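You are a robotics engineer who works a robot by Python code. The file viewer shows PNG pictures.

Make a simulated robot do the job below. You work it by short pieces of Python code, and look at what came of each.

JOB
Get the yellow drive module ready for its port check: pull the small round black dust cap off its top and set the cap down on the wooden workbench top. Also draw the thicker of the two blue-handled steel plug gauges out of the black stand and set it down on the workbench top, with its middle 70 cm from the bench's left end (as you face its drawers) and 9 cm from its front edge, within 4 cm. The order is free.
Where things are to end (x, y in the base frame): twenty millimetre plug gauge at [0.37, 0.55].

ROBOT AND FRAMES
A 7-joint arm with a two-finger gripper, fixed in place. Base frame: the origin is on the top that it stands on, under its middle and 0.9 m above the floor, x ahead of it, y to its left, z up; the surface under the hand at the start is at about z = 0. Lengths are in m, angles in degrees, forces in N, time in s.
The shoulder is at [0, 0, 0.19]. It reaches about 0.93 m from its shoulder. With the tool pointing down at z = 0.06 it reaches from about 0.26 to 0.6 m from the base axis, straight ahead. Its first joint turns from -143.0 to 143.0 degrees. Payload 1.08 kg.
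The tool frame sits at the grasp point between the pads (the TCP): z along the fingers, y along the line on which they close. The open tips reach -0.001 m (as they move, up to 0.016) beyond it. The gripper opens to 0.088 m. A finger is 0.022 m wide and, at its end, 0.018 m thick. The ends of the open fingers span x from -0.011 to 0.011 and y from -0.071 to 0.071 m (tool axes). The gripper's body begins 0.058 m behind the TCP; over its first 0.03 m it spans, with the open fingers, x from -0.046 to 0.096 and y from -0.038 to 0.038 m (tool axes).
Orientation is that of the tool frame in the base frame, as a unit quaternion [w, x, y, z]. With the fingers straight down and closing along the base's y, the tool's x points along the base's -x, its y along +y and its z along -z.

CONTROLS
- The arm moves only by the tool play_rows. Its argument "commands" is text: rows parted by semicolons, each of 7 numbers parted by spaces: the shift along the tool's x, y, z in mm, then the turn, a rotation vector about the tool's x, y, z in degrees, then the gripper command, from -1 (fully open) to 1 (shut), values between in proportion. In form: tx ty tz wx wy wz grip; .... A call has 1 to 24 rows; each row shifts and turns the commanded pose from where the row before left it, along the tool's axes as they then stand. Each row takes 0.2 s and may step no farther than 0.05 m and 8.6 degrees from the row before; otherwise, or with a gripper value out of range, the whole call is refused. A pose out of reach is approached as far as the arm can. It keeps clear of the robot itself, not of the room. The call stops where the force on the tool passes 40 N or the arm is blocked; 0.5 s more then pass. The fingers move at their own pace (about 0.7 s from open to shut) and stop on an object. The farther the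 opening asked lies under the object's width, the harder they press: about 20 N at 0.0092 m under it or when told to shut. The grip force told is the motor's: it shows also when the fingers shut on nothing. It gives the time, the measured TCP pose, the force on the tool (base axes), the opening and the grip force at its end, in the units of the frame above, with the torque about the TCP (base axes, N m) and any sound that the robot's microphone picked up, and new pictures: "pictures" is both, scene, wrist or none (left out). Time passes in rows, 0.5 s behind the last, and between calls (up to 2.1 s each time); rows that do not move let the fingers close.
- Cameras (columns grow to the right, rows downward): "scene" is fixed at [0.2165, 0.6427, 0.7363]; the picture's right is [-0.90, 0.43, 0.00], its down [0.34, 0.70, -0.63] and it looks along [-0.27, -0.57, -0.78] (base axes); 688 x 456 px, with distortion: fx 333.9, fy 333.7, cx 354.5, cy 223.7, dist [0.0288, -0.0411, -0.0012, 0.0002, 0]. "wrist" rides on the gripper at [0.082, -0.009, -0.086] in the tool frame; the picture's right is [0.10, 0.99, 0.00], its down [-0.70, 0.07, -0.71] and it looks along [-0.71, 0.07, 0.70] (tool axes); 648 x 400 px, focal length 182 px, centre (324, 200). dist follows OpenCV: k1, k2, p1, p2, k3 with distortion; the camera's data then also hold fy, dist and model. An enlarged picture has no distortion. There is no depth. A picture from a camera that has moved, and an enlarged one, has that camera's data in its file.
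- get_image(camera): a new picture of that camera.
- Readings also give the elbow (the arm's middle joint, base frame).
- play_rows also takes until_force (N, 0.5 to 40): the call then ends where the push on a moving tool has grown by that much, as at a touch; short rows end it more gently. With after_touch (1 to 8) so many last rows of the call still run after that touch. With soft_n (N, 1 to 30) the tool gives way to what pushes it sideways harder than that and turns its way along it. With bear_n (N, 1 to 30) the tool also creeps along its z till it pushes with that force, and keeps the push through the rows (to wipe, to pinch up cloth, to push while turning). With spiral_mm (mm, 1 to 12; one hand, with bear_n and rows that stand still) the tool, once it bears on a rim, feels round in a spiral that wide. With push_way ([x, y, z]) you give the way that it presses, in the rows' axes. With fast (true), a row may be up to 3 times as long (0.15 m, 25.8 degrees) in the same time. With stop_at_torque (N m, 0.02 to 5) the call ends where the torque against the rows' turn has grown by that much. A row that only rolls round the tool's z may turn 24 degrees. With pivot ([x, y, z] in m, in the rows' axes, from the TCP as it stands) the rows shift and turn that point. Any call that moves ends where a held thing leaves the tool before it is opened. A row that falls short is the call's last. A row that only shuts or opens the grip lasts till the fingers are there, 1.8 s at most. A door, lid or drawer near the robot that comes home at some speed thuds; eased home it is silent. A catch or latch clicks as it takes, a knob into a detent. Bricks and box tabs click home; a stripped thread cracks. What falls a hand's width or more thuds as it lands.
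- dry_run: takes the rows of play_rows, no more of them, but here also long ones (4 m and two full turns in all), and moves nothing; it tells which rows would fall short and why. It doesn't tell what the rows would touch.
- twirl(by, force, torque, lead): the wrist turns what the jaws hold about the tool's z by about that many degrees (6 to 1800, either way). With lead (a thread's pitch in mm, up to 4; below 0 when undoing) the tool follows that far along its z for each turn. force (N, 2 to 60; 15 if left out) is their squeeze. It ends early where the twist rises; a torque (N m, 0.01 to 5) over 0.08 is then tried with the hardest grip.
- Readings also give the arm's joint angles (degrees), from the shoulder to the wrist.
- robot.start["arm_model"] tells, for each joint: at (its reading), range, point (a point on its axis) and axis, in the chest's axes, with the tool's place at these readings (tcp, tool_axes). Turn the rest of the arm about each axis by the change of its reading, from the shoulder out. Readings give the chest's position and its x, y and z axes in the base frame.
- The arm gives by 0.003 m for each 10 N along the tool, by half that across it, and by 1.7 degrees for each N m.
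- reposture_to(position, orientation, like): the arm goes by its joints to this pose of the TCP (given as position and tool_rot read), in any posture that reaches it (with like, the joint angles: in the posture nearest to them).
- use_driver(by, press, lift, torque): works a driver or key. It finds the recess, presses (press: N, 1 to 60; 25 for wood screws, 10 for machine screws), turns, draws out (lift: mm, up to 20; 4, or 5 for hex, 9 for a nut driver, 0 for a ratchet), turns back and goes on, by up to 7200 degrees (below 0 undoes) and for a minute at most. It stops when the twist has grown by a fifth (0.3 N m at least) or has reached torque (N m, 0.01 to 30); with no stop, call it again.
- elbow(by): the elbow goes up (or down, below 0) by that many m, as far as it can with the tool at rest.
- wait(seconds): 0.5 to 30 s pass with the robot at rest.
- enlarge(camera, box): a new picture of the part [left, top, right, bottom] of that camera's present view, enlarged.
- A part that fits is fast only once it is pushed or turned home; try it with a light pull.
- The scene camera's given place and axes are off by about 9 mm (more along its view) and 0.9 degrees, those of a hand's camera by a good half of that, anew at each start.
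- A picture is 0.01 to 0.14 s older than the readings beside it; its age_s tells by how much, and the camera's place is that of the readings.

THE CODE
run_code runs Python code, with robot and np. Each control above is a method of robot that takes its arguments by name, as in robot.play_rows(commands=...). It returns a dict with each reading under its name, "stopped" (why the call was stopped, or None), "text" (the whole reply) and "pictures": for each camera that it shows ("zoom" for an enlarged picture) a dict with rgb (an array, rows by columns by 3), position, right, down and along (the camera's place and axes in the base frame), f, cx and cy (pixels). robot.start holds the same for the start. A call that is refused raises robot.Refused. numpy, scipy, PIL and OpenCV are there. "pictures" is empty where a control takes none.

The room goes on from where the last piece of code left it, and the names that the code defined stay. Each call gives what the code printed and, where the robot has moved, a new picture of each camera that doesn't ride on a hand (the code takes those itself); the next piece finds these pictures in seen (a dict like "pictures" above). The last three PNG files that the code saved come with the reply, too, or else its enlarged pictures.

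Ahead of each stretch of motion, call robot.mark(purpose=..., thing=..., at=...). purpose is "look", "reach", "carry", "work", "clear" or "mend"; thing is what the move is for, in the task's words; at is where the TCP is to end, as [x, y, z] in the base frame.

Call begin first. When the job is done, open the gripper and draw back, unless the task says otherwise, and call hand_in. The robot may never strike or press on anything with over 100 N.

Request:
begin()

```text
The code runs in /workdir/runs/start0.
clock: 0.0
position: [0.2392, 0.234, 0.4974]
tool_rot: [0.001, 0.0, 1.0, 0.0]
contact_force: [-0.9, -0.4, 0.0]
ft_torque: [0.0, 0.03, 0.02]
gripper_width: 0.088
finger_force: 0.1
joint angles: [-45.2, 3.8, 0.4, 13.3, -0.8, 38.4, 44.8]
elbow: [0.1061, 0.1012, 0.6828]
chest position: [-0.0017, 0.0005, 0.2744]
chest axes: [[1.0, 0.0, 0.0], [0.0, 1.0, 0.0], [0.0, 0.0, 1.0]]
at 0 s; pictures: scene
```

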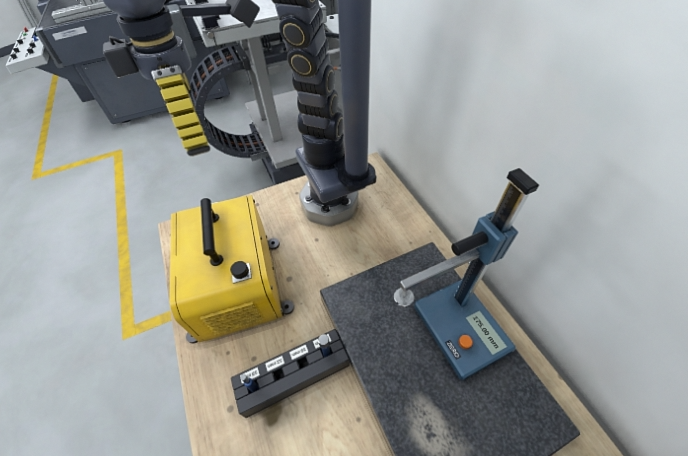

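```python
from PIL import Image
import json
print({k:v for k,v in robot.start.items() if k not in ('pictures',)})
for k,p in robot.start['pictures'].items():
    print(k,{a:b for a,b in p.items() if a!='rgb'})
def save(p,name,s=1):
    im=Image.fromarray(np.asarray(p['rgb']).astype(np.uint8))
    if s!=1: im=im.resize((im.width*s,im.height*s),Image.LANCZOS)
    im.save(name)
r=robot.get_image(camera='wrist'); w0=r['pictures']['wrist']; print({a:b for a,b in w0.items() if a!='rgb'})
save(w0,'w0.png',2)
r=robot.enlarge(camera='scene',box=[210,310,370,430]); z1=r['pictures']['zoom']; print({a:b for a,b in z1.items() if a!='rgb'}, z1['rgb'].shape); save(z1,'z1.png')
r=robot.enlarge(camera='scene',box=[150,180,330,350]); z2=r['pictures']['zoom']; save(z2,'z2.png')
```

```text
{'stopped': None, 'text': 'clock: 0.0\nposition: [0.2392, 0.234, 0.4974]\ntool_rot: [0.001, 0.0, 1.0, 0.0]\ncontact_force: [-0.9, -0.4, 0.0]\nft_torque: [0.0, 0.03, 0.02]\ngripper_width: 0.088\nfinger_force: 0.1\njoint angles: [-45.2, 3.8, 0.4, 13.3, -0.8, 38.4, 44.8]\nelbow: [0.1061, 0.1012, 0.6828]\nchest position: [-0.0017, 0.0005, 0.2744]\nchest axes: [[1.0, 0.0, 0.0], [0.0, 1.0, 0.0], [0.0, 0.0, 1.0]]', 'clock': 0.0, 'position': [0.2392, 0.234, 0.4974], 'tool_rot': [0.001, 0.0, 1.0, 0.0], 'contact_force': [-0.9, -0.4, 0.0], 'ft_torque': [0.0, 0.03, 0.02], 'gripper_width': 0.088, 'finger_force': 0.1, 'joint angles': [-45.2, 3.8, 0.4, 13.3, -0.8, 38.4, 44.8], 'elbow': [0.1061, 0.1012, 0.6828], 'chest position': [-0.0017, 0.0005, 0.2744], 'chest axes': [[1.0, 0.0, 0.0], [0.0, 1.0, 0.0], [0.0, 0.0, 1.0]], 'arm_model': {'at': [-45.24, 3.78, 0.38, 13.32, -0.85, 38.44, 44.79], 'range': [[-141.0, 141.0], [-24.0, 37.0], [-36.0, 36.0], [-17.0, 37.0], [-164.0, 164.0], [-39.0, 39.0], [-172.0, 172.0]], 'point':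 [[0.0, 0.0, -0.085], [0.0078, 0.0079, 0.1115], [0.0236, 0.0233, 0.2215], [0.1049, 0.1014, 0.4066], [0.1409, 0.137, 0.4306], [0.2389, 0.2341, 0.397], [0.2389, 0.2341, 0.337]], 'axis': [[0.0, 0.0, -1.0], [-2.1303, 2.1123, 0.0], [1.3807, 1.3924, -0.3935], [-2.8327, 2.8236, 0.0526], [0.6419, 0.636, 0.4284], [-2.1113, 2.1313, -0.0007], [0.0007, 0.0003, -1.0]], 'slides': [False, False, False, False, False, False, False], 'tcp': [0.239, 0.2342, 0.2221], 'tool_axes': [[-1.0, 0.001, -0.0007], [0.001, 1.0, 0.0003], [0.0007, 0.0003, -1.0]]}}
scene {'position': array([0.2165, 0.6427, 0.7363]), 'right': array([-0.9014,  0.4331,  0.    ]), 'down': array([ 0.3372,  0.7018, -0.6275]), 'along': array([-0.2718, -0.5656, -0.7786]), 'f': 333.9, 'cx': 354.5, 'cy': 223.7, 'fy': 333.7, 'dist': array([ 0.0288, -0.0411, -0.0012,  0.0002,  0.    ]), 'model': 'radial', 'age_s': 0.047}
wrist {'position': array([0.157 , 0.2269, 0.584 ]), 'right': array([-0.1025,  0.9947,  0.0015]), 'down': array([0.7012, 0.0711, 0.7093]), 'along': array([ 0.7055,  0.0737, -0.7049]), 'f': 182.4, 'cx': 324.0, 'cy': 200.0, 'age_s': 0.052}
{'position': array([0.157 , 0.2269, 0.584 ]), 'right': array([-0.1025,  0.9947,  0.0015]), 'down': array([0.7012, 0.0711, 0.7093]), 'along': array([ 0.7055,  0.0737, -0.7049]), 'f': 182.4, 'cx': 324.0, 'cy': 200.0, 'age_s': 0.052}
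{'position': array([0.2165, 0.6427, 0.7363]), 'right': array([-0.9014,  0.4331,  0.    ]), 'down': array([ 0.3372,  0.7018, -0.6275]), 'along': array([-0.2718, -0.5656, -0.7786]), 'f': 1256.3, 'cx': 586.3, 'cy': -324.0, 'age_s': 0.047} (452, 688, 3)
at 0 s; pictures: w0.png, z1.png, z2.png
```

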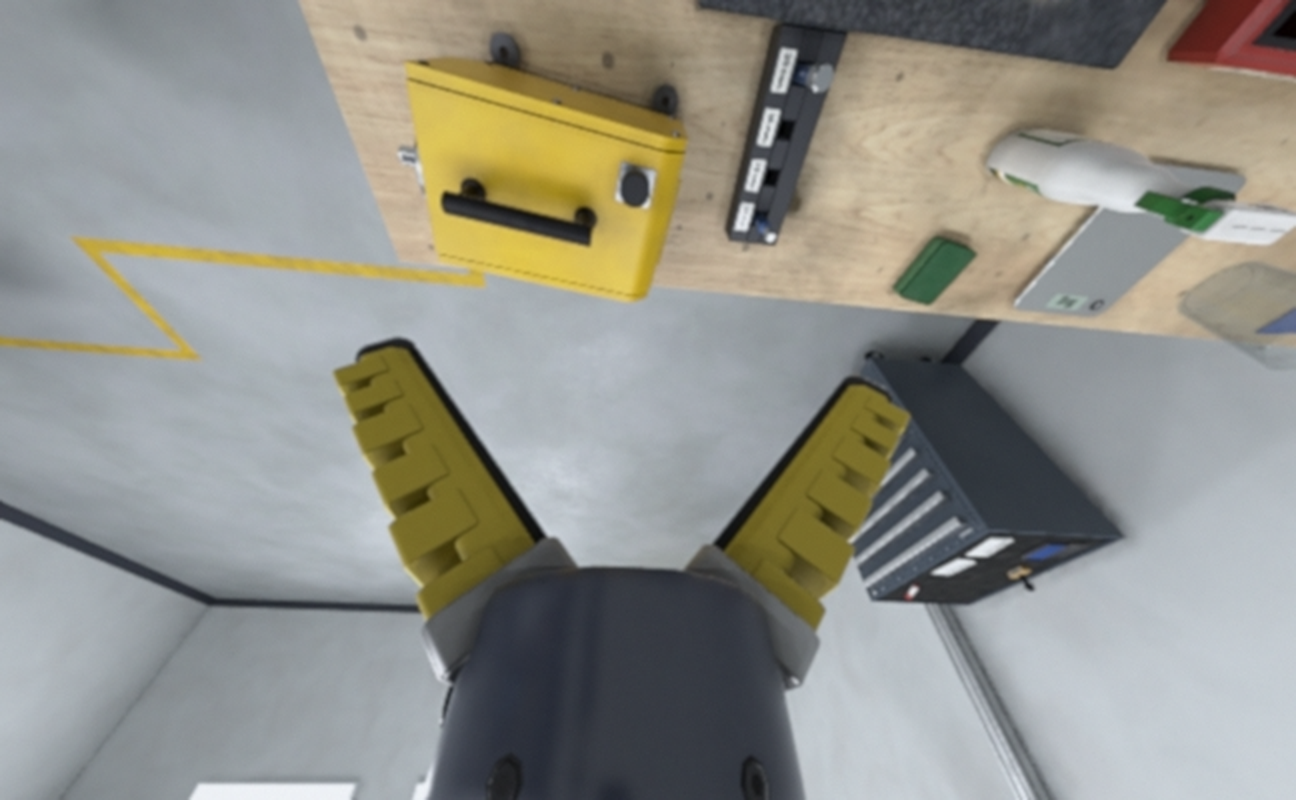

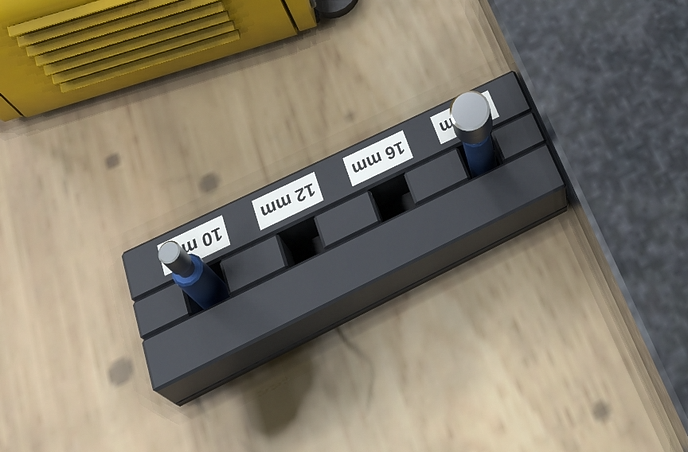

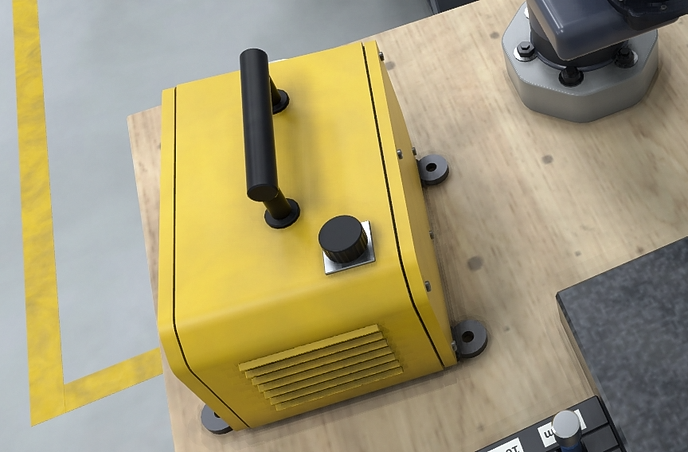

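```python
def zoom(cam,box,name):
    r=robot.enlarge(camera=cam,box=box); z=r['pictures']['zoom']; save(z,name); return z
zs_cap=zoom('scene',[205,245,277,293],'zs_cap.png')
zs_g=zoom('scene',[290,322,362,370],'zs_g.png')
zw=zoom('wrist',[290,10,440,130],'zw.png')
for z in (zs_cap,zs_g,zw): print({a:b for a,b in z.items() if a!='rgb'}, z['rgb'].shape)
```

```text
{'position': array([0.2165, 0.6427, 0.7363]), 'right': array([-0.9014,  0.4331,  0.    ]), 'down': array([ 0.3372,  0.7018, -0.6275]), 'along': array([-0.2718, -0.5656, -0.7786]), 'f': 3148.6, 'cx': 1410.7, 'cy': -201.2, 'age_s': 0.047} (452, 688, 3)
{'position': array([0.2165, 0.6427, 0.7363]), 'right': array([-0.9014,  0.4331,  0.    ]), 'down': array([ 0.3372,  0.7018, -0.6275]), 'along': array([-0.2718, -0.5656, -0.7786]), 'f': 3155.1, 'cx': 612.8, 'cy': -927.9, 'age_s': 0.047} (452, 688, 3)
{'position': array([0.157 , 0.2269, 0.584 ]), 'right': array([-0.1025,  0.9947,  0.0015]), 'down': array([0.7012, 0.0711, 0.7093]), 'along': array([ 0.7055,  0.0737, -0.7049]), 'f': 607.9, 'cx': 187.3, 'cy': 633.3, 'age_s': 0.052} (400, 648, 3)
at 0 s; pictures: zs_cap.png, zs_g.png, zw.png
```

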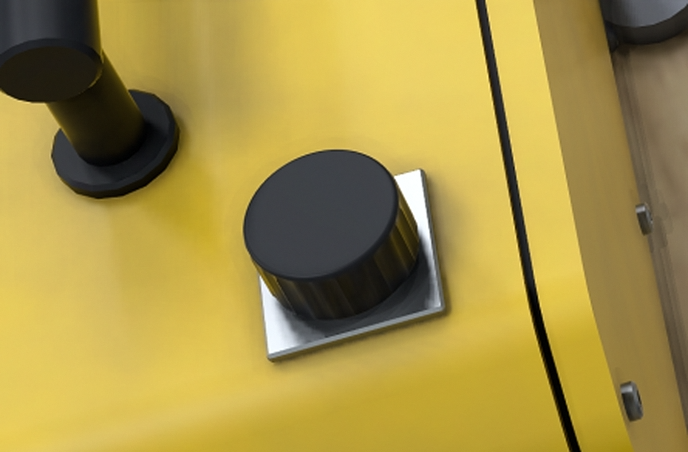

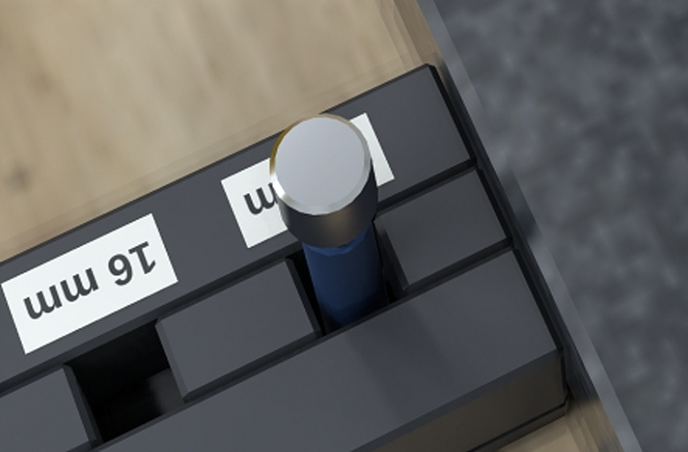

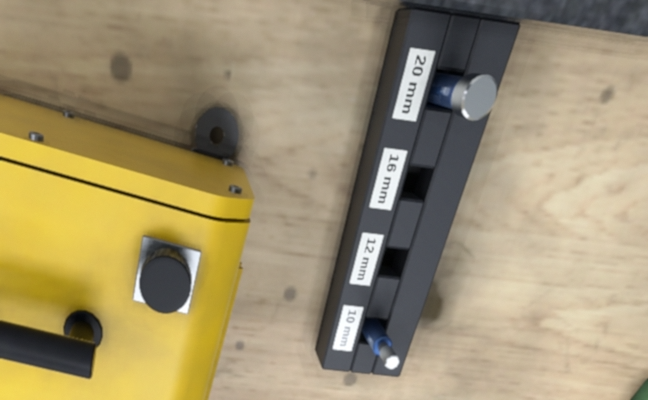

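```python
import cv2
def ray(p,u,v):
    if 'dist' in p and p.get('dist') is not None:
        K=np.array([[p['f'],0,p['cx']],[0,p.get('fy',p['f']),p['cy']],[0,0,1]])
        x,y=cv2.undistortPoints(np.array([[[u,v]]],float),K,np.array(p['dist']))[0,0]
    else:
        x=(u-p['cx'])/p['f']; y=(v-p['cy'])/p['f']
    d=np.array(p['along'])+x*np.array(p['right'])+y*np.array(p['down'])
    return np.array(p['position']),d/np.linalg.norm(d)
def tri(*obs):
    A=np.zeros((3,3));b=np.zeros(3);R=[]
    for p,u,v in obs:
        o,d=ray(p,u,v);M=np.eye(3)-np.outer(d,d);A+=M;b+=M@o;R.append((o,M))
    X=np.linalg.solve(A,b)
    return X.round(4),[round(float(np.linalg.norm(M@(X-o))),4) for o,M in R]
def onz(p,u,v,z):
    o,d=ray(p,u,v);return (o+d*(z-o[2])/d[2]).round(4)
def proj(p,X):
    d=np.array(X)-p['position'];c=np.array([d@p['right'],d@p['down'],d@p['along']])
    if p.get('dist') is not None:
        K=np.array([[p['f'],0,p['cx']],[0,p.get('fy',p['f']),p['cy']],[0,0,1]])
        return cv2.projectPoints(c.reshape(1,3),np.zeros(3),np.zeros(3),K,np.array(p['dist']))[0].ravel()
    return np.array([p['cx']+p['f']*c[0]/c[2],p['cy']+p['f']*c[1]/c[2]])
print('cap top',tri((zs_cap,321,214),(zw,165,284)))
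print('gauge top',tri((zs_g,321,164),(zw,478,97)))
print('10 top',tri((z1,169,251),(zw,392,362)))
print('stand corner',tri((zs_g,431,65),(zw,398,9)))
print('stand corner',tri((z1,122,254),(zw,322,368)))
print('stand corner',tri((z1,155,390),(zw,399,376)))
print('plate',tri((zs_cap,421,169),(zw,143,237)), tri((zs_cap,444,309),(zw,200,252)),tri((zs_cap,270,359),(zw,187,314)))
print('knot',tri((z1,209,182),(zw,290,294)),tri((z1,601,410),(zw,607,95)),tri((z1,112,160),(zw,240,346)),tri((z2,474,263),(zw,121,66)))
zwc=zoom('wrist',[290,70,350,110],'zwc.png')
zwg=zoom('wrist',[375,10,435,60],'zwg.png')
zwt=zoom('wrist',[380,20,580,170],'zwt.png')
```

```text
cap top (array([0.2735, 0.2256, 0.1598]), [0.0003, 0.0003])
gauge top (array([0.1705, 0.4075, 0.0908]), [0.0005, 0.0005])
10 top (array([0.3276, 0.4081, 0.0936]), [0.0014, 0.0014])
stand corner (array([0.1342, 0.3663, 0.0073]), [0.0026, 0.0026])
stand corner (array([0.3632, 0.3728, 0.023 ]), [0.0021, 0.0021])
stand corner (array([0.3624, 0.4443, 0.0248]), [0.0022, 0.0022])
plate (array([0.2531, 0.21  , 0.1411]), [0.0009, 0.0009]) (array([0.2578, 0.2463, 0.1402]), [0.0009, 0.0009]) (array([0.2946, 0.242 , 0.1402]), [0.0013, 0.0013])
knot (array([ 0.3178,  0.3385, -0.0214]), [0.0024, 0.0024]) (array([ 0.1617,  0.5432, -0.0195]), [0.0016, 0.0016]) (array([ 0.3666,  0.301 , -0.0212]), [0.0029, 0.0029]) (array([ 0.1835,  0.1821, -0.0236]), [0.0012, 0.0012])
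at 0 s; pictures: zwc.png, zwg.png, zwt.png
```

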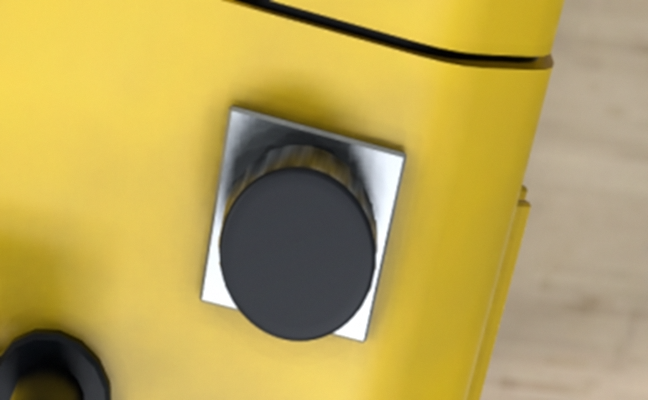

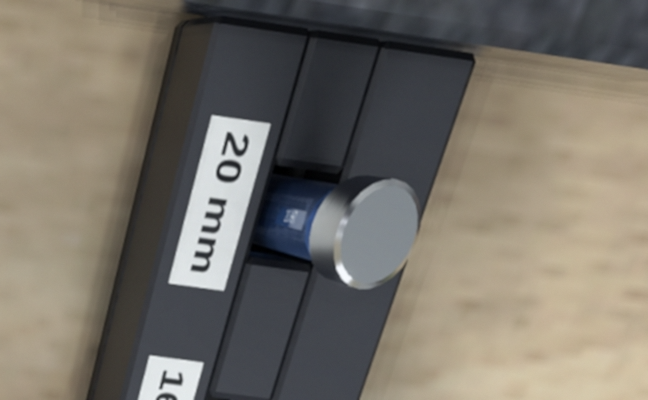

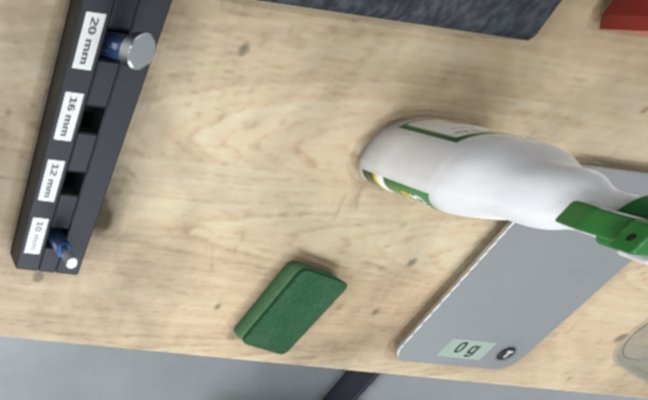

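```python
sc0=robot.start['pictures']['scene']
for n,(u,v) in dict(g1=(235,328),g2=(283,353),g3=(346,286),g4=(292,262),bottle=(362,160),scale=(398,355),edge1=(100,345),edge2=(400,378),plate=(530,40)).items():
    print(n,onz(zwt,u,v,0),onz(zwt,u,v,-0.02))
print('bench corner',onz(z2,127,116,0),onz(w0,399/2,262/2,0), tri((z2,127,116),(w0,399/2,262/2)))
print('front edge',onz(sc0,192,455,0),onz(w0,1296/2,340/2,0))
za=zoom('scene',[150,330,400,456],'za.png')
zb=zoom('wrist',[140,0,420,170],'zb.png')
zc=zoom('scene',[280,140,400,240],'zc.png')
```

```text
g1 [0.4204 0.6814 0.    ] [ 0.4294  0.697  -0.02  ]
g2 [0.4482 0.767  0.    ] [ 0.4582  0.7855 -0.02  ]
g3 [0.3544 0.7841 0.    ] [ 0.3612  0.8032 -0.02  ]
g4 [0.3343 0.6998 0.    ] [ 0.3404  0.716  -0.02  ]
bottle [0.2311 0.7038 0.    ] [ 0.2336  0.7201 -0.02  ]
scale [0.4352 0.9243 0.    ] [ 0.4448  0.9482 -0.02  ]
edge1 [0.4618 0.5164 0.    ] [ 0.4722  0.5263 -0.02  ]
edge2 [0.4686 0.9569 0.    ] [ 0.4793  0.9819 -0.02  ]
plate [0.1309 0.7835 0.    ] [ 0.13    0.8026 -0.02  ]
bench corner [ 0.459  -0.1323  0.    ] [ 0.4628 -0.152   0.    ] (array([ 0.4728, -0.1669, -0.0284]), [0.0048, 0.0048])
front edge [0.4605 0.4678 0.    ] [0.448  1.5312 0.    ]
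at 0 s; pictures: za.png, zb.png, zc.png
```

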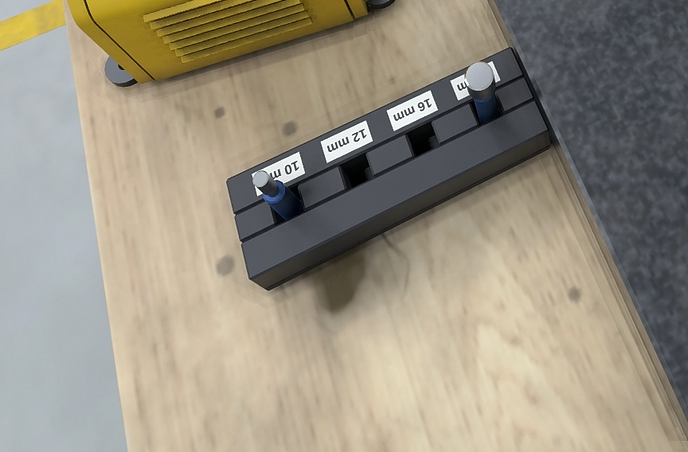

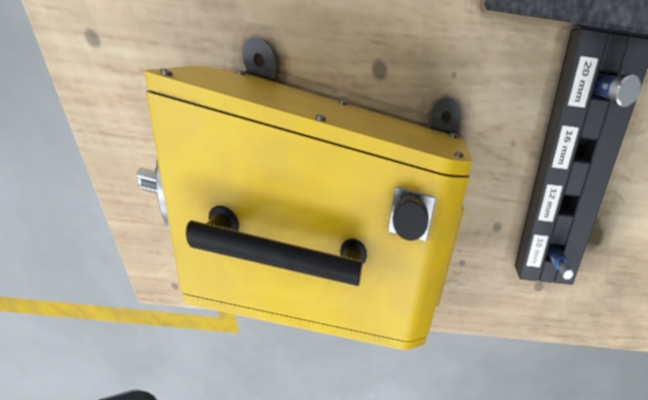

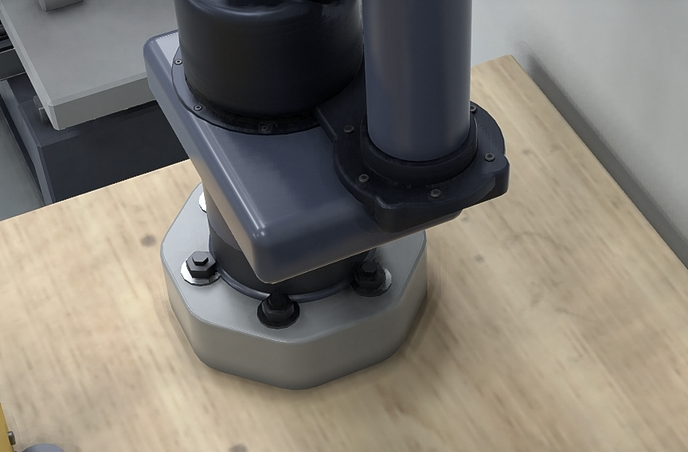

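```python
from scipy.optimize import least_squares
from scipy.spatial.transform import Rotation as Rot
def iswrist(p): return np.linalg.norm(np.array(p['position'])-sc0['position'])>1e-3
def corr(p,x):
    q=dict(p); k=6 if iswrist(p) else 0
    R=np.array([p['right'],p['down'],p['along']]).T
    q['position']=np.array(p['position'])+R@x[k:k+3]
    R2=R@Rot.from_rotvec(x[k+3:k+6]).as_matrix()
    q['right'],q['down'],q['along']=R2.T
    return q
pts={
 'cap':dict(o=[(zs_cap,321,214),(zwc,297,254)]),
 'g20':dict(o=[(zs_g,321,164),(zwg,380,234)]),
 'g10':dict(o=[(z1,169,251),(zw,392,362)]),
 'p1':dict(o=[(zs_cap,421,169),(zwc,232,107)]),
 'p2':dict(o=[(zs_cap,444,309),(zwc,404,153)]),
 'p3':dict(o=[(zs_cap,270,359),(zwc,364,341)]),
 'k1':dict(o=[(z1,209,182),(zw,290,294)],z=0),
 'k2':dict(o=[(z1,601,410),(zw,607,95)],z=0),
 'k3':dict(o=[(z1,112,160),(zw,240,346)],z=0),
 'k4':dict(o=[(z2,474,263),(zw,121,66)],z=0),
 'k5':dict(o=[(z1,120,372),(zw,350,380)],z=0),
 'k6':dict(o=[(z2,495,35),(zb,92,38)],z=0),
 'corner':dict(o=[(z2,127,116),(zb,138,302)],z=0),
 'l20a':dict(o=[(zs_g,368,113),(zwg,211,115)]),
 'l20b':dict(o=[(zs_g,394,177),(zwg,271,123)]),
 'l20c':dict(o=[(zs_g,222,181),(zwg,168,284)]),
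 'l20d':dict(o=[(zs_g,248,247),(zwg,224,291)]),
 'l16a':dict(o=[(zs_g,152,213),(zwg,149,355)]),
 'foot1':dict(o=[(z2,468,337),(zw,217,132)]),
 'foot2':dict(o=[(z2,432,167),(zb,259,60)]),
}
def BA(pts,show=True,extra=None):
    names=list(pts); X0=np.array([tri(*pts[n]['o'])[0] for n in names])
    def res(x):
        r=[x[0:2]/0.005,x[2:3]/0.008,x[3:6]/np.radians(0.55),x[6:8]/0.003,x[8:9]/0.004,x[9:12]/np.radians(0.33)]
        X=x[12:].reshape(-1,3)
        for n,P in zip(names,X):
            for p,u,v in pts[n]['o']:
                s=max(p['f']/(182 if iswrist(p) else 334)*0.35,0.6)
                r.append((proj(corr(p,x),P)-[u,v])/s)
            if 'z' in pts[n]: r.append([(P[2]-pts[n]['z'])/0.0007])
            if 'X' in pts[n]: r.append((P-pts[n]['X'])/0.001)
        if extra: r.append(extra(x,dict(zip(names,X))))
        return np.concatenate([np.ravel(a) for a in r])
    s=least_squares(res,np.r_[np.zeros(12),X0.ravel()],loss='soft_l1',x_scale=0.005)
    x=s.x; out=dict(zip(names,x[12:].reshape(-1,3)))
    if show:
        print('cost',s.cost,'scene',(x[:3]*1000).round(1),np.degrees(x[3:6]).round(2),'wrist',(x[6:9]*1000).round(1),np.degrees(x[9:12]).round(2))
        for n in names: print(n,out[n].round(4),[np.round(proj(corr(p,x),out[n])-[u,v],1).tolist() for p,u,v in pts[n]['o']])
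    return x[:12],out
cx,P=BA(pts)
C=lambda p:corr(p,cx)
print('handle end near',tri((C(z2),262,191),(C(zb),360,273)),'far',tri((C(z2),253,56),(C(zb),192,235)))
print('post',tri((C(z2),282,212),(C(zb),354,252)))
zc_=P['cap'][2]
print([onz(C(zs_cap),u,v,zc_) for u,v in [(244,228),(398,200),(335,150),(305,279)]])
```

```text
cost 151.53807204480142 scene [ 3.  -8.2  9.9] [-0.17 -0.61  0.61] wrist [1.1 1.9 1.5] [ 0.17 -0.09  0.06]
cap [0.2706 0.2263 0.1772] [[1.1, -0.0], [-0.4, 1.1]]
g20 [0.1719 0.403  0.1098] [[1.6, -0.4], [-0.3, 1.0]]
g10 [0.324  0.4022 0.1107] [[-0.1, 0.0], [0.0, -0.1]]
p1 [0.2506 0.2114 0.1589] [[1.1, -0.1], [-0.3, 0.9]]
p2 [0.2552 0.2465 0.1579] [[0.6, -0.0], [-0.2, 0.6]]
p3 [0.2909 0.2421 0.158 ] [[-0.8, -0.0], [0.3, -0.8]]
k1 [ 0.315   0.3348 -0.    ] [[-0.2, -0.0], [0.1, -0.2]]
k2 [0.1643 0.5336 0.    ] [[0.2, -0.1], [-0.1, 0.2]]
k3 [0.3622 0.2982 0.    ] [[-0.3, 0.1], [-0.0, -0.5]]
k4 [ 1.845e-01  1.845e-01 -1.000e-04] [[0.9, -0.5], [0.1, 0.9]]
k5 [ 0.3824  0.4086 -0.    ] [[-0.5, -0.0], [0.3, -0.7]]
k6 [ 1.896e-01 -9.510e-02  1.000e-04] [[-105.7, 30.3], [-0.2, -0.7]]
corner [ 4.613e-01 -1.505e-01 -1.000e-04] [[0.4, -0.5], [0.3, 0.5]]
l20a [0.1549 0.3723 0.0426] [[-1.3, 0.4], [0.2, -0.8]]
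l20b [0.155  0.3884 0.0439] [[0.6, -0.2], [-0.1, 0.3]]
l20c [0.1896 0.3723 0.0433] [[-1.2, 0.3], [0.3, -0.8]]
l20d [0.1896 0.3885 0.0441] [[-0.3, 0.1], [0.1, -0.2]]
l16a [0.2057 0.3722 0.0433] [[-0.3, 0.1], [0.1, -0.2]]
foot1 [0.2131 0.2561 0.0051] [[1.4, -0.2], [-0.3, 1.1]]
foot2 [0.1889 0.0663 0.0077] [[-0.6, 0.1], [0.1, -0.3]]
handle end near (array([0.3097, 0.1853, 0.2034]), [0.0008, 0.0008]) far (array([0.2917, 0.0478, 0.2044]), [0.0001, 0.0001])
post (array([0.3079, 0.1749, 0.1596]), [0.0008, 0.0008])
[array([0.2859, 0.2225, 0.1772]), array([0.2557, 0.23  , 0.1772]), array([0.2645, 0.212 , 0.1772]), array([0.2774, 0.24  , 0.1772])]
at 0 s; pictures: none, as the robot has not moved
```

```python
pts.pop('k6'); cx,P=BA(pts,show=False)
print({k:P[k].round(4) for k in ('cap','g20','g10','corner')})
def q2R(q): return Rot.from_quat([q[1],q[2],q[3],q[0]]).as_matrix()
def R2q(R):
    q=Rot.from_matrix(R).as_quat(); return [q[3],q[0],q[1],q[2]]
st=robot.start
R0=q2R(st['tool_rot']);p0=np.array(st['position'])
def ontool(p,u,v,xt,R=R0,t=p0):
    o,d=ray(p,u,v);o=R.T@(o-t);d=R.T@d
    return (o+d*(xt-o[0])/d[0]).round(4)
for u,v in [(412,345),(545,540),(850,380),(718,545),(360,352),(885,392)]:
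    print(ontool(C(w0),u/2,v/2,0.011))
zf=zoom('scene',[90,0,270,170],'zf.png')
zw2=zoom('wrist',[150,150,480,360],'zw2.png')
def Rtool(az,tilt):
    # tool pointing down and leaning toward azimuth az by tilt; tool x toward the base side
    return Rot.from_euler('z',az,degrees=True).as_matrix()@Rot.from_euler('y',180-tilt,degrees=True).as_matrix()
def longrow(pa,Ra,pb,Rb,g):
    t=Ra.T@(np.array(pb)-pa)*1000; w=Rot.from_matrix(Ra.T@Rb).as_rotvec(degrees=True)
    return ' '.join('%.2f'%a for a in [*t,*w,g])
for tilt in (0,10,15,20,25,30):
    r=robot.dry_run(commands=longrow(p0,R0,[0.37,0.55,0.10],Rtool(56,tilt),-1))
    print(tilt,r['text'])
```

```text
{'cap': array([0.2693, 0.2272, 0.1768]), 'g20': array([0.1703, 0.4044, 0.1092]), 'g10': array([0.3228, 0.4035, 0.1101]), 'corner': array([ 0.4586, -0.1483,  0.    ])}
[ 0.011  -0.0667 -0.0011]
[ 0.011  -0.0183 -0.0565]
[ 0.011   0.0652 -0.0017]
[ 0.011   0.0152 -0.0561]
[ 0.011  -0.0784 -0.0059]
[ 0.011   0.0745 -0.0062]
0 would fall short: row 1 (row 1: the arm can't take that pose from this posture; short by 0.095 m and 10.0 degrees; no clear posture reaches the last pose from here; it does with the tool turned by [29.0, 6.0, 0.0] degrees about the base axes)
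10 would fall short: row 1 (row 1: the arm can't take that pose from this posture; short by 0.034 m and 4.0 degrees; no clear posture reaches the last pose from here; it does with the tool turned by [15.0, 3.0, 2.0] degrees about the base axes)
15 every row is in reach
20 every row is in reach
25 every row is in reach
30 every row is in reach
at 0 s; pictures: scene, zf.png, zw2.png
```

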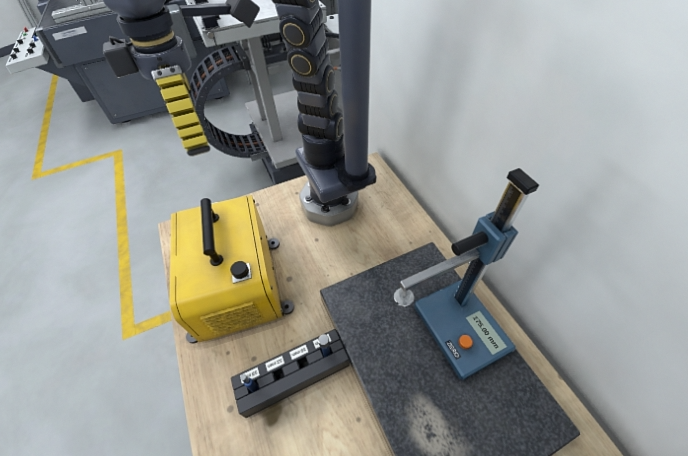

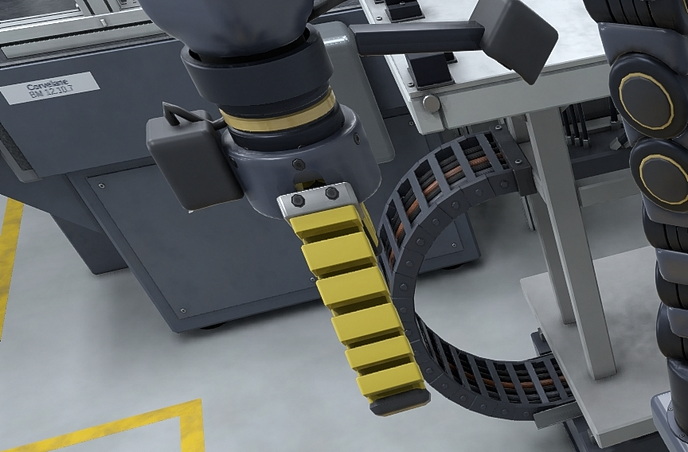

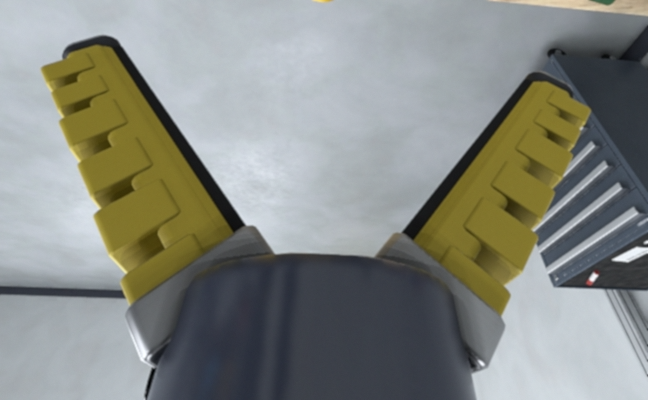

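```python
from PIL import ImageDraw
def draw(p,polys,name,s=1):
    im=Image.fromarray(np.asarray(p['rgb']).astype(np.uint8))
    if s!=1: im=im.resize((im.width*s,im.height*s),Image.LANCZOS)
    d=ImageDraw.Draw(im); q=C(p)
    for poly in polys:
        for X in poly:
            u,v=proj(q,X)*s; d.ellipse([u-1,v-1,u+1,v+1],fill=(255,0,0))
    im.save(name)
def circ(c,r,n=36): return [np.array(c)+r*np.array([np.cos(a),np.sin(a),0]) for a in np.linspace(0,2*np.pi,n,endpoint=False)]
cp=P['cap']
draw(zs_cap,[circ(cp,0.0155),circ(cp-[0,0,0.016],0.0155)],'d1.png')
g=P['g20']
draw(zs_g,[circ(g,0.010),circ(g-[0,0,0.015],0.010),circ([g[0],g[1],0.043],0.009)],'d2.png')
zh=zoom('scene',[310,160,590,456],'zh.png')
print('granite corner',onz(C(sc0),321,290,0.05),onz(C(sc0),321,290,0.03),tri((C(z2),557,292),(C(zb),485,9)))
print('disc',[onz(C(sc0),404,296,z) for z in (0.05,0.2,0.3,0.33)])
print('module corner',tri((C(z2),425,292),(C(zw),248,221)))
print('pocket',[onz(C(zs_g),u,v,0.043) for u,v in [(290,259),(325,335),(400,297)]])
for nm,pp,RR in [('cap',[0.27,0.227,0.179],Rtool(0,0)),('capdown',[0.25,0.51,0.017],Rtool(0,0)),('capover',[0.25,0.51,0.2],Rtool(0,0)),('g',[0.167,0.40,0.11],Rtool(56,20)),('gup',[0.167,0.40,0.2],Rtool(56,20)),('tup',[0.37,0.55,0.19],Rtool(56,20)),('t',[0.37,0.55,0.10],Rtool(56,20))]:
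    print(nm,robot.dry_run(commands=longrow(p0,R0,pp,RR,-1))['text'])
```

```text
granite corner [0.1291 0.2758 0.05  ] [0.1267 0.2653 0.03  ] (array([0.1324, 0.2782, 0.0572]), [0.0012, 0.0012])
disc [array([-0.0321,  0.3716,  0.05  ]), array([0.0211, 0.4293, 0.2   ]), array([0.0566, 0.4678, 0.3   ]), array([0.0672, 0.4793, 0.33  ])]
module corner (array([0.234 , 0.2765, 0.1391]), [0.0051, 0.0051])
pocket [array([0.1805, 0.396 , 0.043 ]), array([0.1798, 0.4141, 0.043 ]), array([0.1623, 0.4138, 0.043 ])]
cap every row is in reach
capdown every row is in reach
capover every row is in reach
g every row is in reach
gup every row is in reach
tup every row is in reach
t every row is in reach
at 0 s; pictures: scene, d1.png, d2.png, zh.png
```

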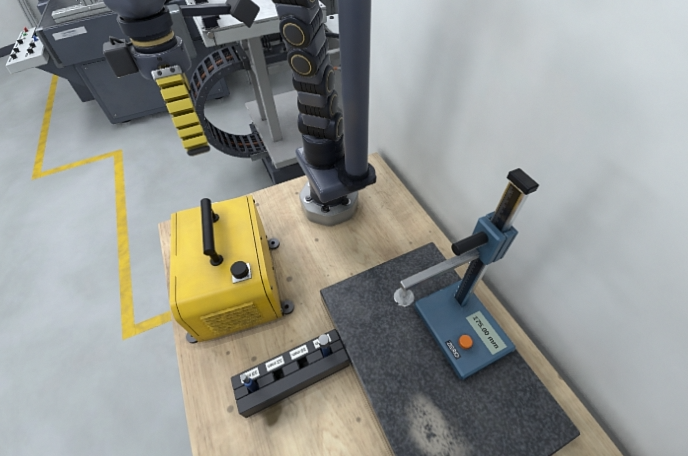

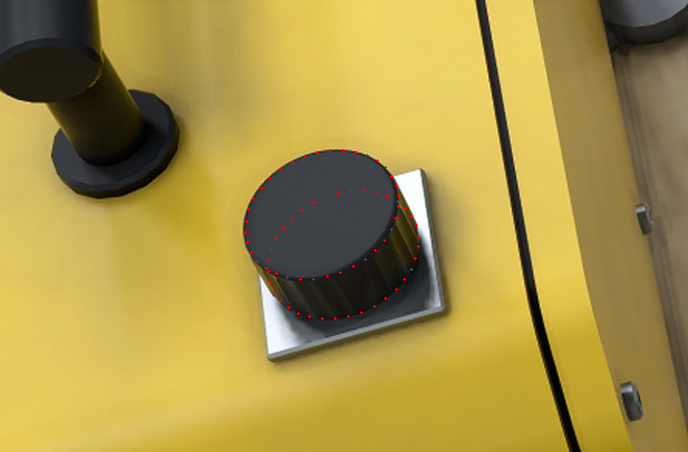

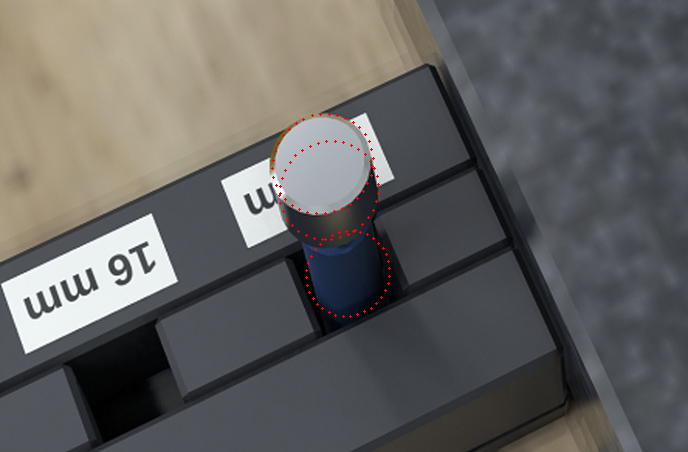

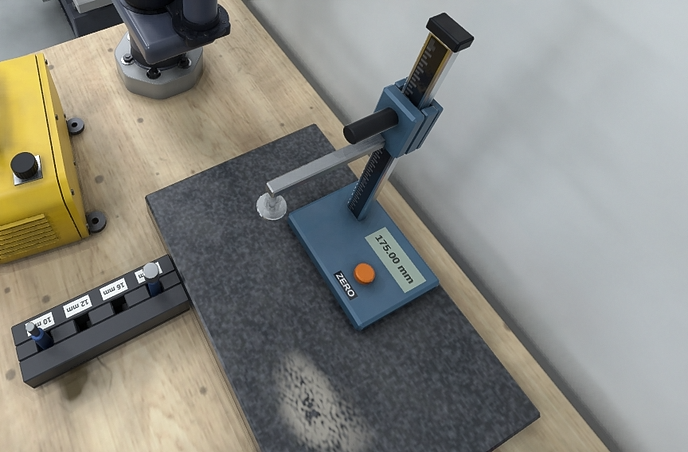

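```python
from scipy.interpolate import CubicSpline
cur=dict(p=p0.copy(),R=R0.copy(),g=-1.0)
gw=lambda w:1-2*w/0.088
def rows_from(poses):
    pa,Ra=cur['p'],cur['R'];rows=[]
    for pb,Rb,g in poses:
        rows.append(longrow(pa,Ra,pb,Rb,g)); pa,Ra=np.array(pb),Rb
    return '; '.join(rows)
def ease(n):
    t=np.arange(1,n+1)/n; return 0.5*t+0.5*(t*t*(3-2*t)) if n<5 else 0.2*t+0.8*(t*t*(3-2*t))
def slerp(Ra,Rb,s): return Ra@Rot.from_rotvec(s*Rot.from_matrix(Ra.T@Rb).as_rotvec()).as_matrix()
def line(pb,Rb,g,n):
    return [(cur['p']+(np.array(pb)-cur['p'])*s,slerp(cur['R'],Rb,s),cur['g']+(g-cur['g'])*s) for s in ease(n)]
def show(r):
    print({k:r.get(k) for k in ('stopped','clock','position','tool_rot','contact_force','ft_torque','gripper_width','finger_force','joint angles')})
    ex=[l for l in r['text'].split('\n') if l.split(':')[0] not in ('clock','position','tool_rot','contact_force','ft_torque','gripper_width','finger_force','joint angles','elbow','chest position','chest axes')]
    if ex: print(ex)
def play(poses,**kw):
    r=robot.play_rows(commands=rows_from(poses),**kw); show(r)
    cur['p']=np.array(r['position']);cur['R']=q2R(r['tool_rot']);cur['g']=poses[-1][2]
    return r
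tgt=[0.2695,0.227,0.228]
robot.mark(purpose='reach',thing='black dust cap',at=[0.2695,0.227,0.179])
r=play(line(tgt,Rtool(0,0),gw(0.055),9),pictures='wrist')
w1=r['pictures']['wrist']; save(w1,'w1.png',2)
zw1=zoom('wrist',[240,90,420,230],'zw1.png')
zs1=zoom('scene',[160,170,310,300],'zs1.png')
print({a:b for a,b in zw1.items() if a!='rgb'})
```

```text
{'stopped': None, 'clock': 2.3, 'position': [0.2708, 0.2258, 0.2258], 'tool_rot': [-0.002, -0.001, 1.0, -0.001], 'contact_force': [0.6, -0.3, -0.2], 'ft_torque': [-0.03, 0.01, 0.0], 'gripper_width': 0.0564, 'finger_force': 3.3, 'joint angles': [-40.3, 6.8, 0.7, 28.2, -1.7, 15.6, 41.0]}
["joints allow a turn about the tool's z of: [140.0, -240.0]"]
{'position': array([0.188 , 0.2176, 0.3115]), 'right': array([-0.1016,  0.9949,  0.0012]), 'down': array([0.7039, 0.071 , 0.7068]), 'along': array([ 0.703 ,  0.0726, -0.7074]), 'f': 521.0, 'cx': 306.9, 'cy': 314.3, 'age_s': 0.047}
at 2 s; pictures: scene, w1.png, zw1.png, zs1.png
```

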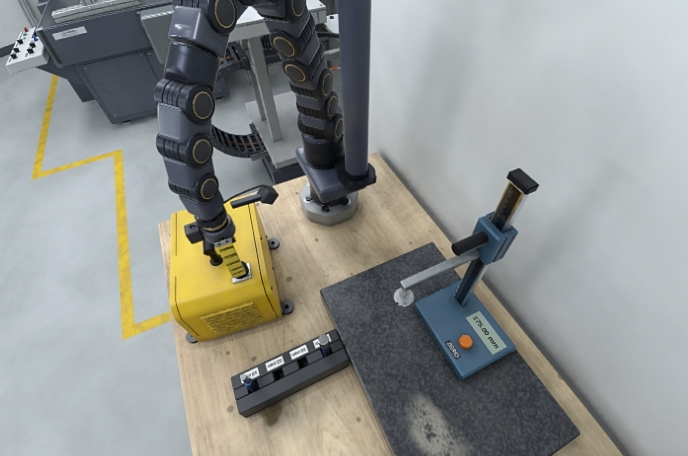

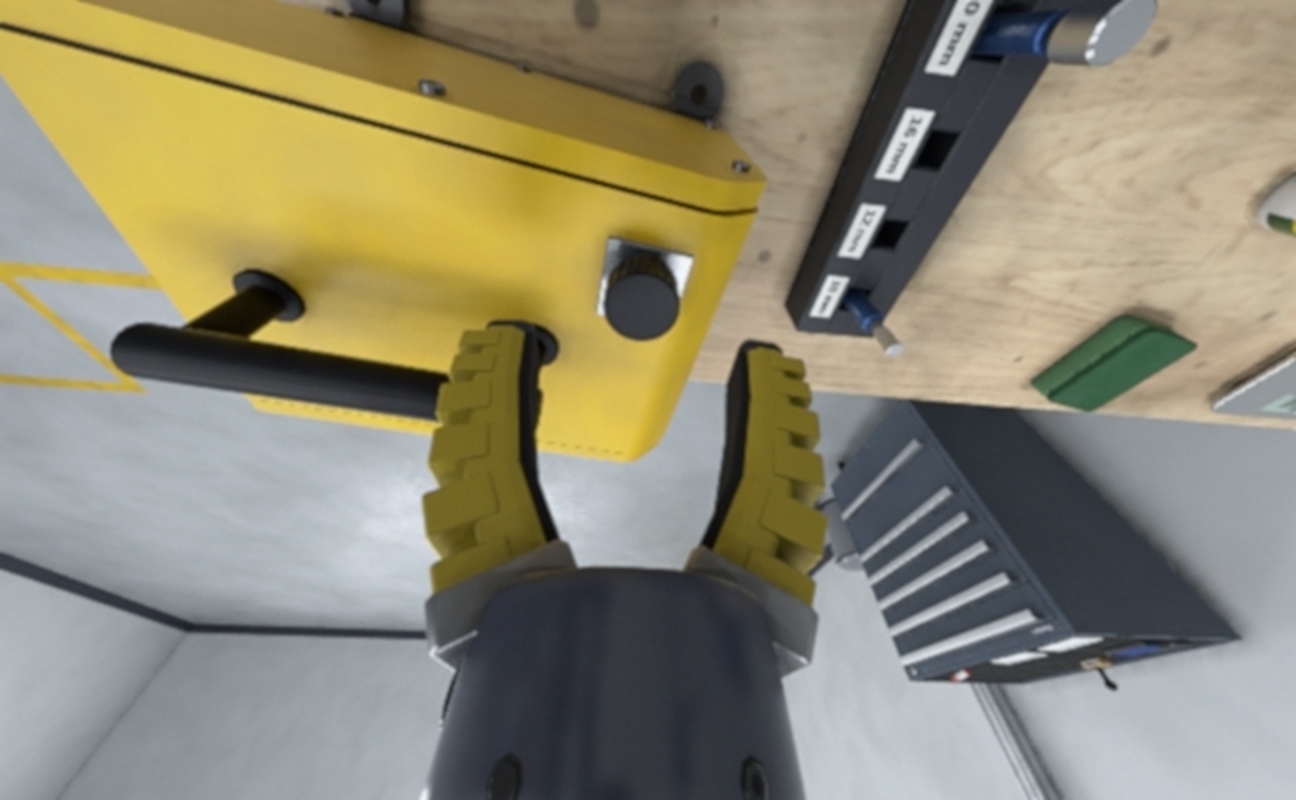

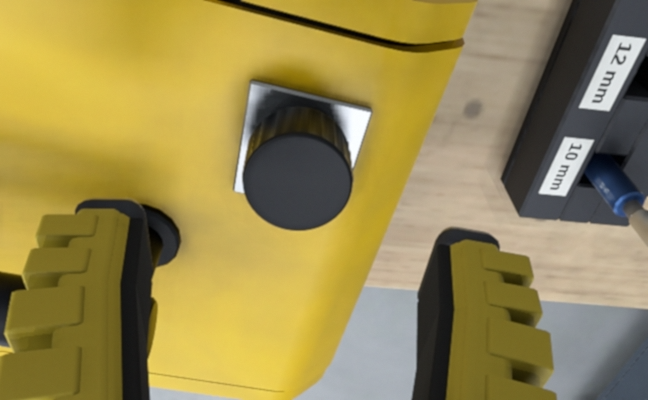

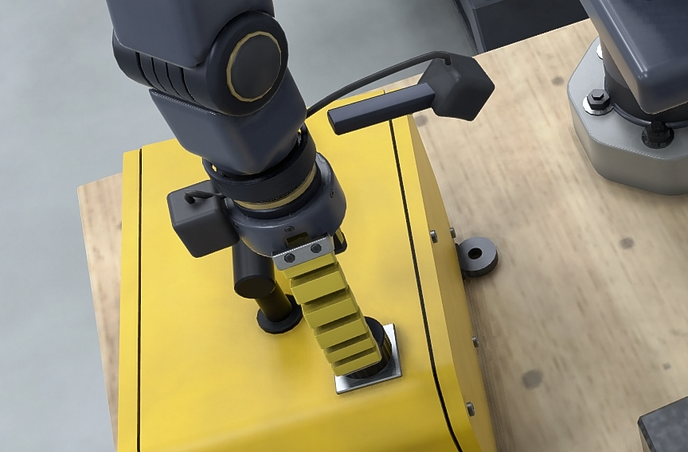

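```python
zw1g=zoom('wrist',[450,0,590,60],'zw1g.png')
pts['cap']['o'].append((zw1,298,181))
pts['p1']['o'].append((zw1,251,80))
pts['p2']['o'].append((zw1,372,108))
pts['k1']['o'].append((zw1,473,108))
pts['k4']['o'].append((w1,586/2,11/2))
pts['k2']['o'].append((w1,1160/2,45/2))
pts['foot1']['o'].append((w1,698/2,92/2))
pts['g10']['o'].append((w1,895/2,349/2))
pts['l16a']['o'].append((w1,907/2,108/2))
cx,P=BA(pts)
R1,p1=cur['R'].copy(),cur['p'].copy()
for nm,(u,v) in dict(Ltip=(143,210),Lin=(122,300),Lin2=(124,395),Lout=(76,207),Rtip=(445,233),Rin=(452,300),Rin2=(448,395),Rout=(498,241),Lfar=(152,300),Rfar=(418,293)).items():
    print(nm,ontool(C(zw1),u,v,0.011,R1,p1),ontool(C(zw1),u,v,-0.011,R1,p1))
```

```text
cost 8.67698672624886 scene [ 1.4 -7.9 11.7] [ 0.22 -0.35  0.61] wrist [1.4 1.8 0.6] [ 0.55 -0.44 -0.13]
cap [0.2669 0.2234 0.1787] [[1.4, 0.2], [-0.5, 0.6], [-0.0, 0.1]]
g20 [0.1686 0.3993 0.1108] [[1.5, -0.4], [-0.3, 0.9]]
g10 [0.3203 0.3982 0.1113] [[-0.1, -0.1], [0.3, 0.3], [-0.1, -0.2]]
p1 [0.2469 0.208  0.1603] [[0.6, -0.1], [-2.4, 0.3], [0.2, 0.0]]
p2 [0.2515 0.2436 0.1599] [[0.5, -0.3], [0.8, 1.0], [-0.1, -0.1]]
p3 [0.2871 0.2389 0.1596] [[-0.7, -0.0], [0.3, -0.8]]
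k1 [ 0.3106  0.33   -0.    ] [[-0.1, 0.0], [-0.2, -0.4], [0.1, 0.1]]
k2 [ 1.605e-01  5.289e-01 -1.000e-04] [[0.3, -0.4], [-0.0, -0.1], [0.1, 0.3]]
k3 [3.576e-01 2.935e-01 1.000e-04] [[-0.3, 0.3], [-0.2, -0.6]]
k4 [1.801e-01 1.800e-01 1.000e-04] [[0.8, 0.1], [-0.7, 0.6], [0.1, -0.0]]
k5 [ 0.3779  0.4037 -0.    ] [[-0.5, -0.1], [0.4, -0.5]]
corner [ 0.4563 -0.156  -0.    ] [[-0.0, -0.0], [0.0, -0.0]]
l20a [0.1512 0.3682 0.0438] [[-1.7, 0.5], [0.3, -1.0]]
l20b [0.1513 0.3844 0.045 ] [[0.3, -0.1], [-0.0, 0.2]]
l20c [0.1858 0.3682 0.0443] [[-1.4, 0.3], [0.3, -1.0]]
l20d [0.1858 0.3843 0.045 ] [[-0.5, 0.1], [0.1, -0.3]]
l16a [0.2018 0.3681 0.0446] [[-0.6, -0.0], [0.7, -0.0], [-0.1, -0.1]]
foot1 [0.2091 0.2518 0.0064] [[0.9, -0.1], [-0.7, 1.4], [0.2, -0.1]]
foot2 [0.1842 0.0628 0.0106] [[-0.9, 0.1], [0.1, -0.4]]
Ltip [ 0.011  -0.0382  0.0158] [-0.011  -0.0481  0.0477]
Lin [ 0.011  -0.0354 -0.0142] [-0.011  -0.0444  0.0083]
Lin2 [ 0.011  -0.0296 -0.0359] [-0.011  -0.0368 -0.0202]
Lout [ 0.011  -0.053   0.0148] [-0.011  -0.0674  0.0463]
Rtip [0.011  0.033  0.0167] [-0.011   0.0454  0.0487]
Rin [ 0.011   0.03   -0.0072] [-0.011   0.0414  0.0174]
Rin2 [ 0.011   0.0244 -0.0319] [-0.011   0.0341 -0.0149]
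Rout [0.011  0.0457 0.0152] [-0.011   0.0621  0.0468]
Lfar [ 0.011  -0.0299 -0.0136] [-0.011  -0.0372  0.009 ]
Rfar [ 0.011   0.023  -0.0058] [-0.011   0.0323  0.0192]
at 2 s; pictures: zw1g.png
```

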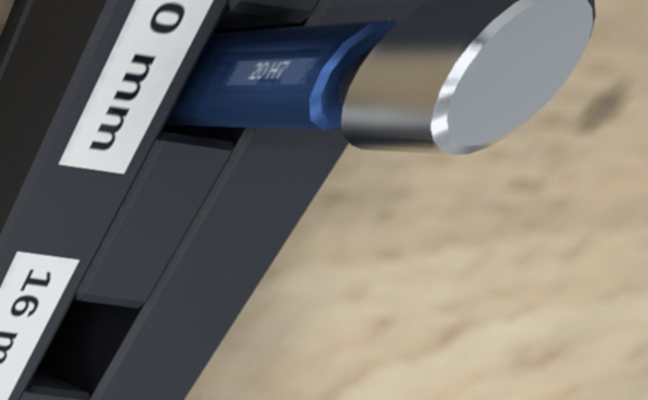

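```python
zA=zoom('wrist',[200,240,420,376],'zA.png')
zB=zoom('scene',[195,225,267,285],'zB.png')
zC=zoom('wrist',[230,140,410,220],'zC.png')
print(zB['rgb'].shape)
```

```text
(452, 688, 3)
at 2 s; pictures: zA.png, zB.png, zC.png
```

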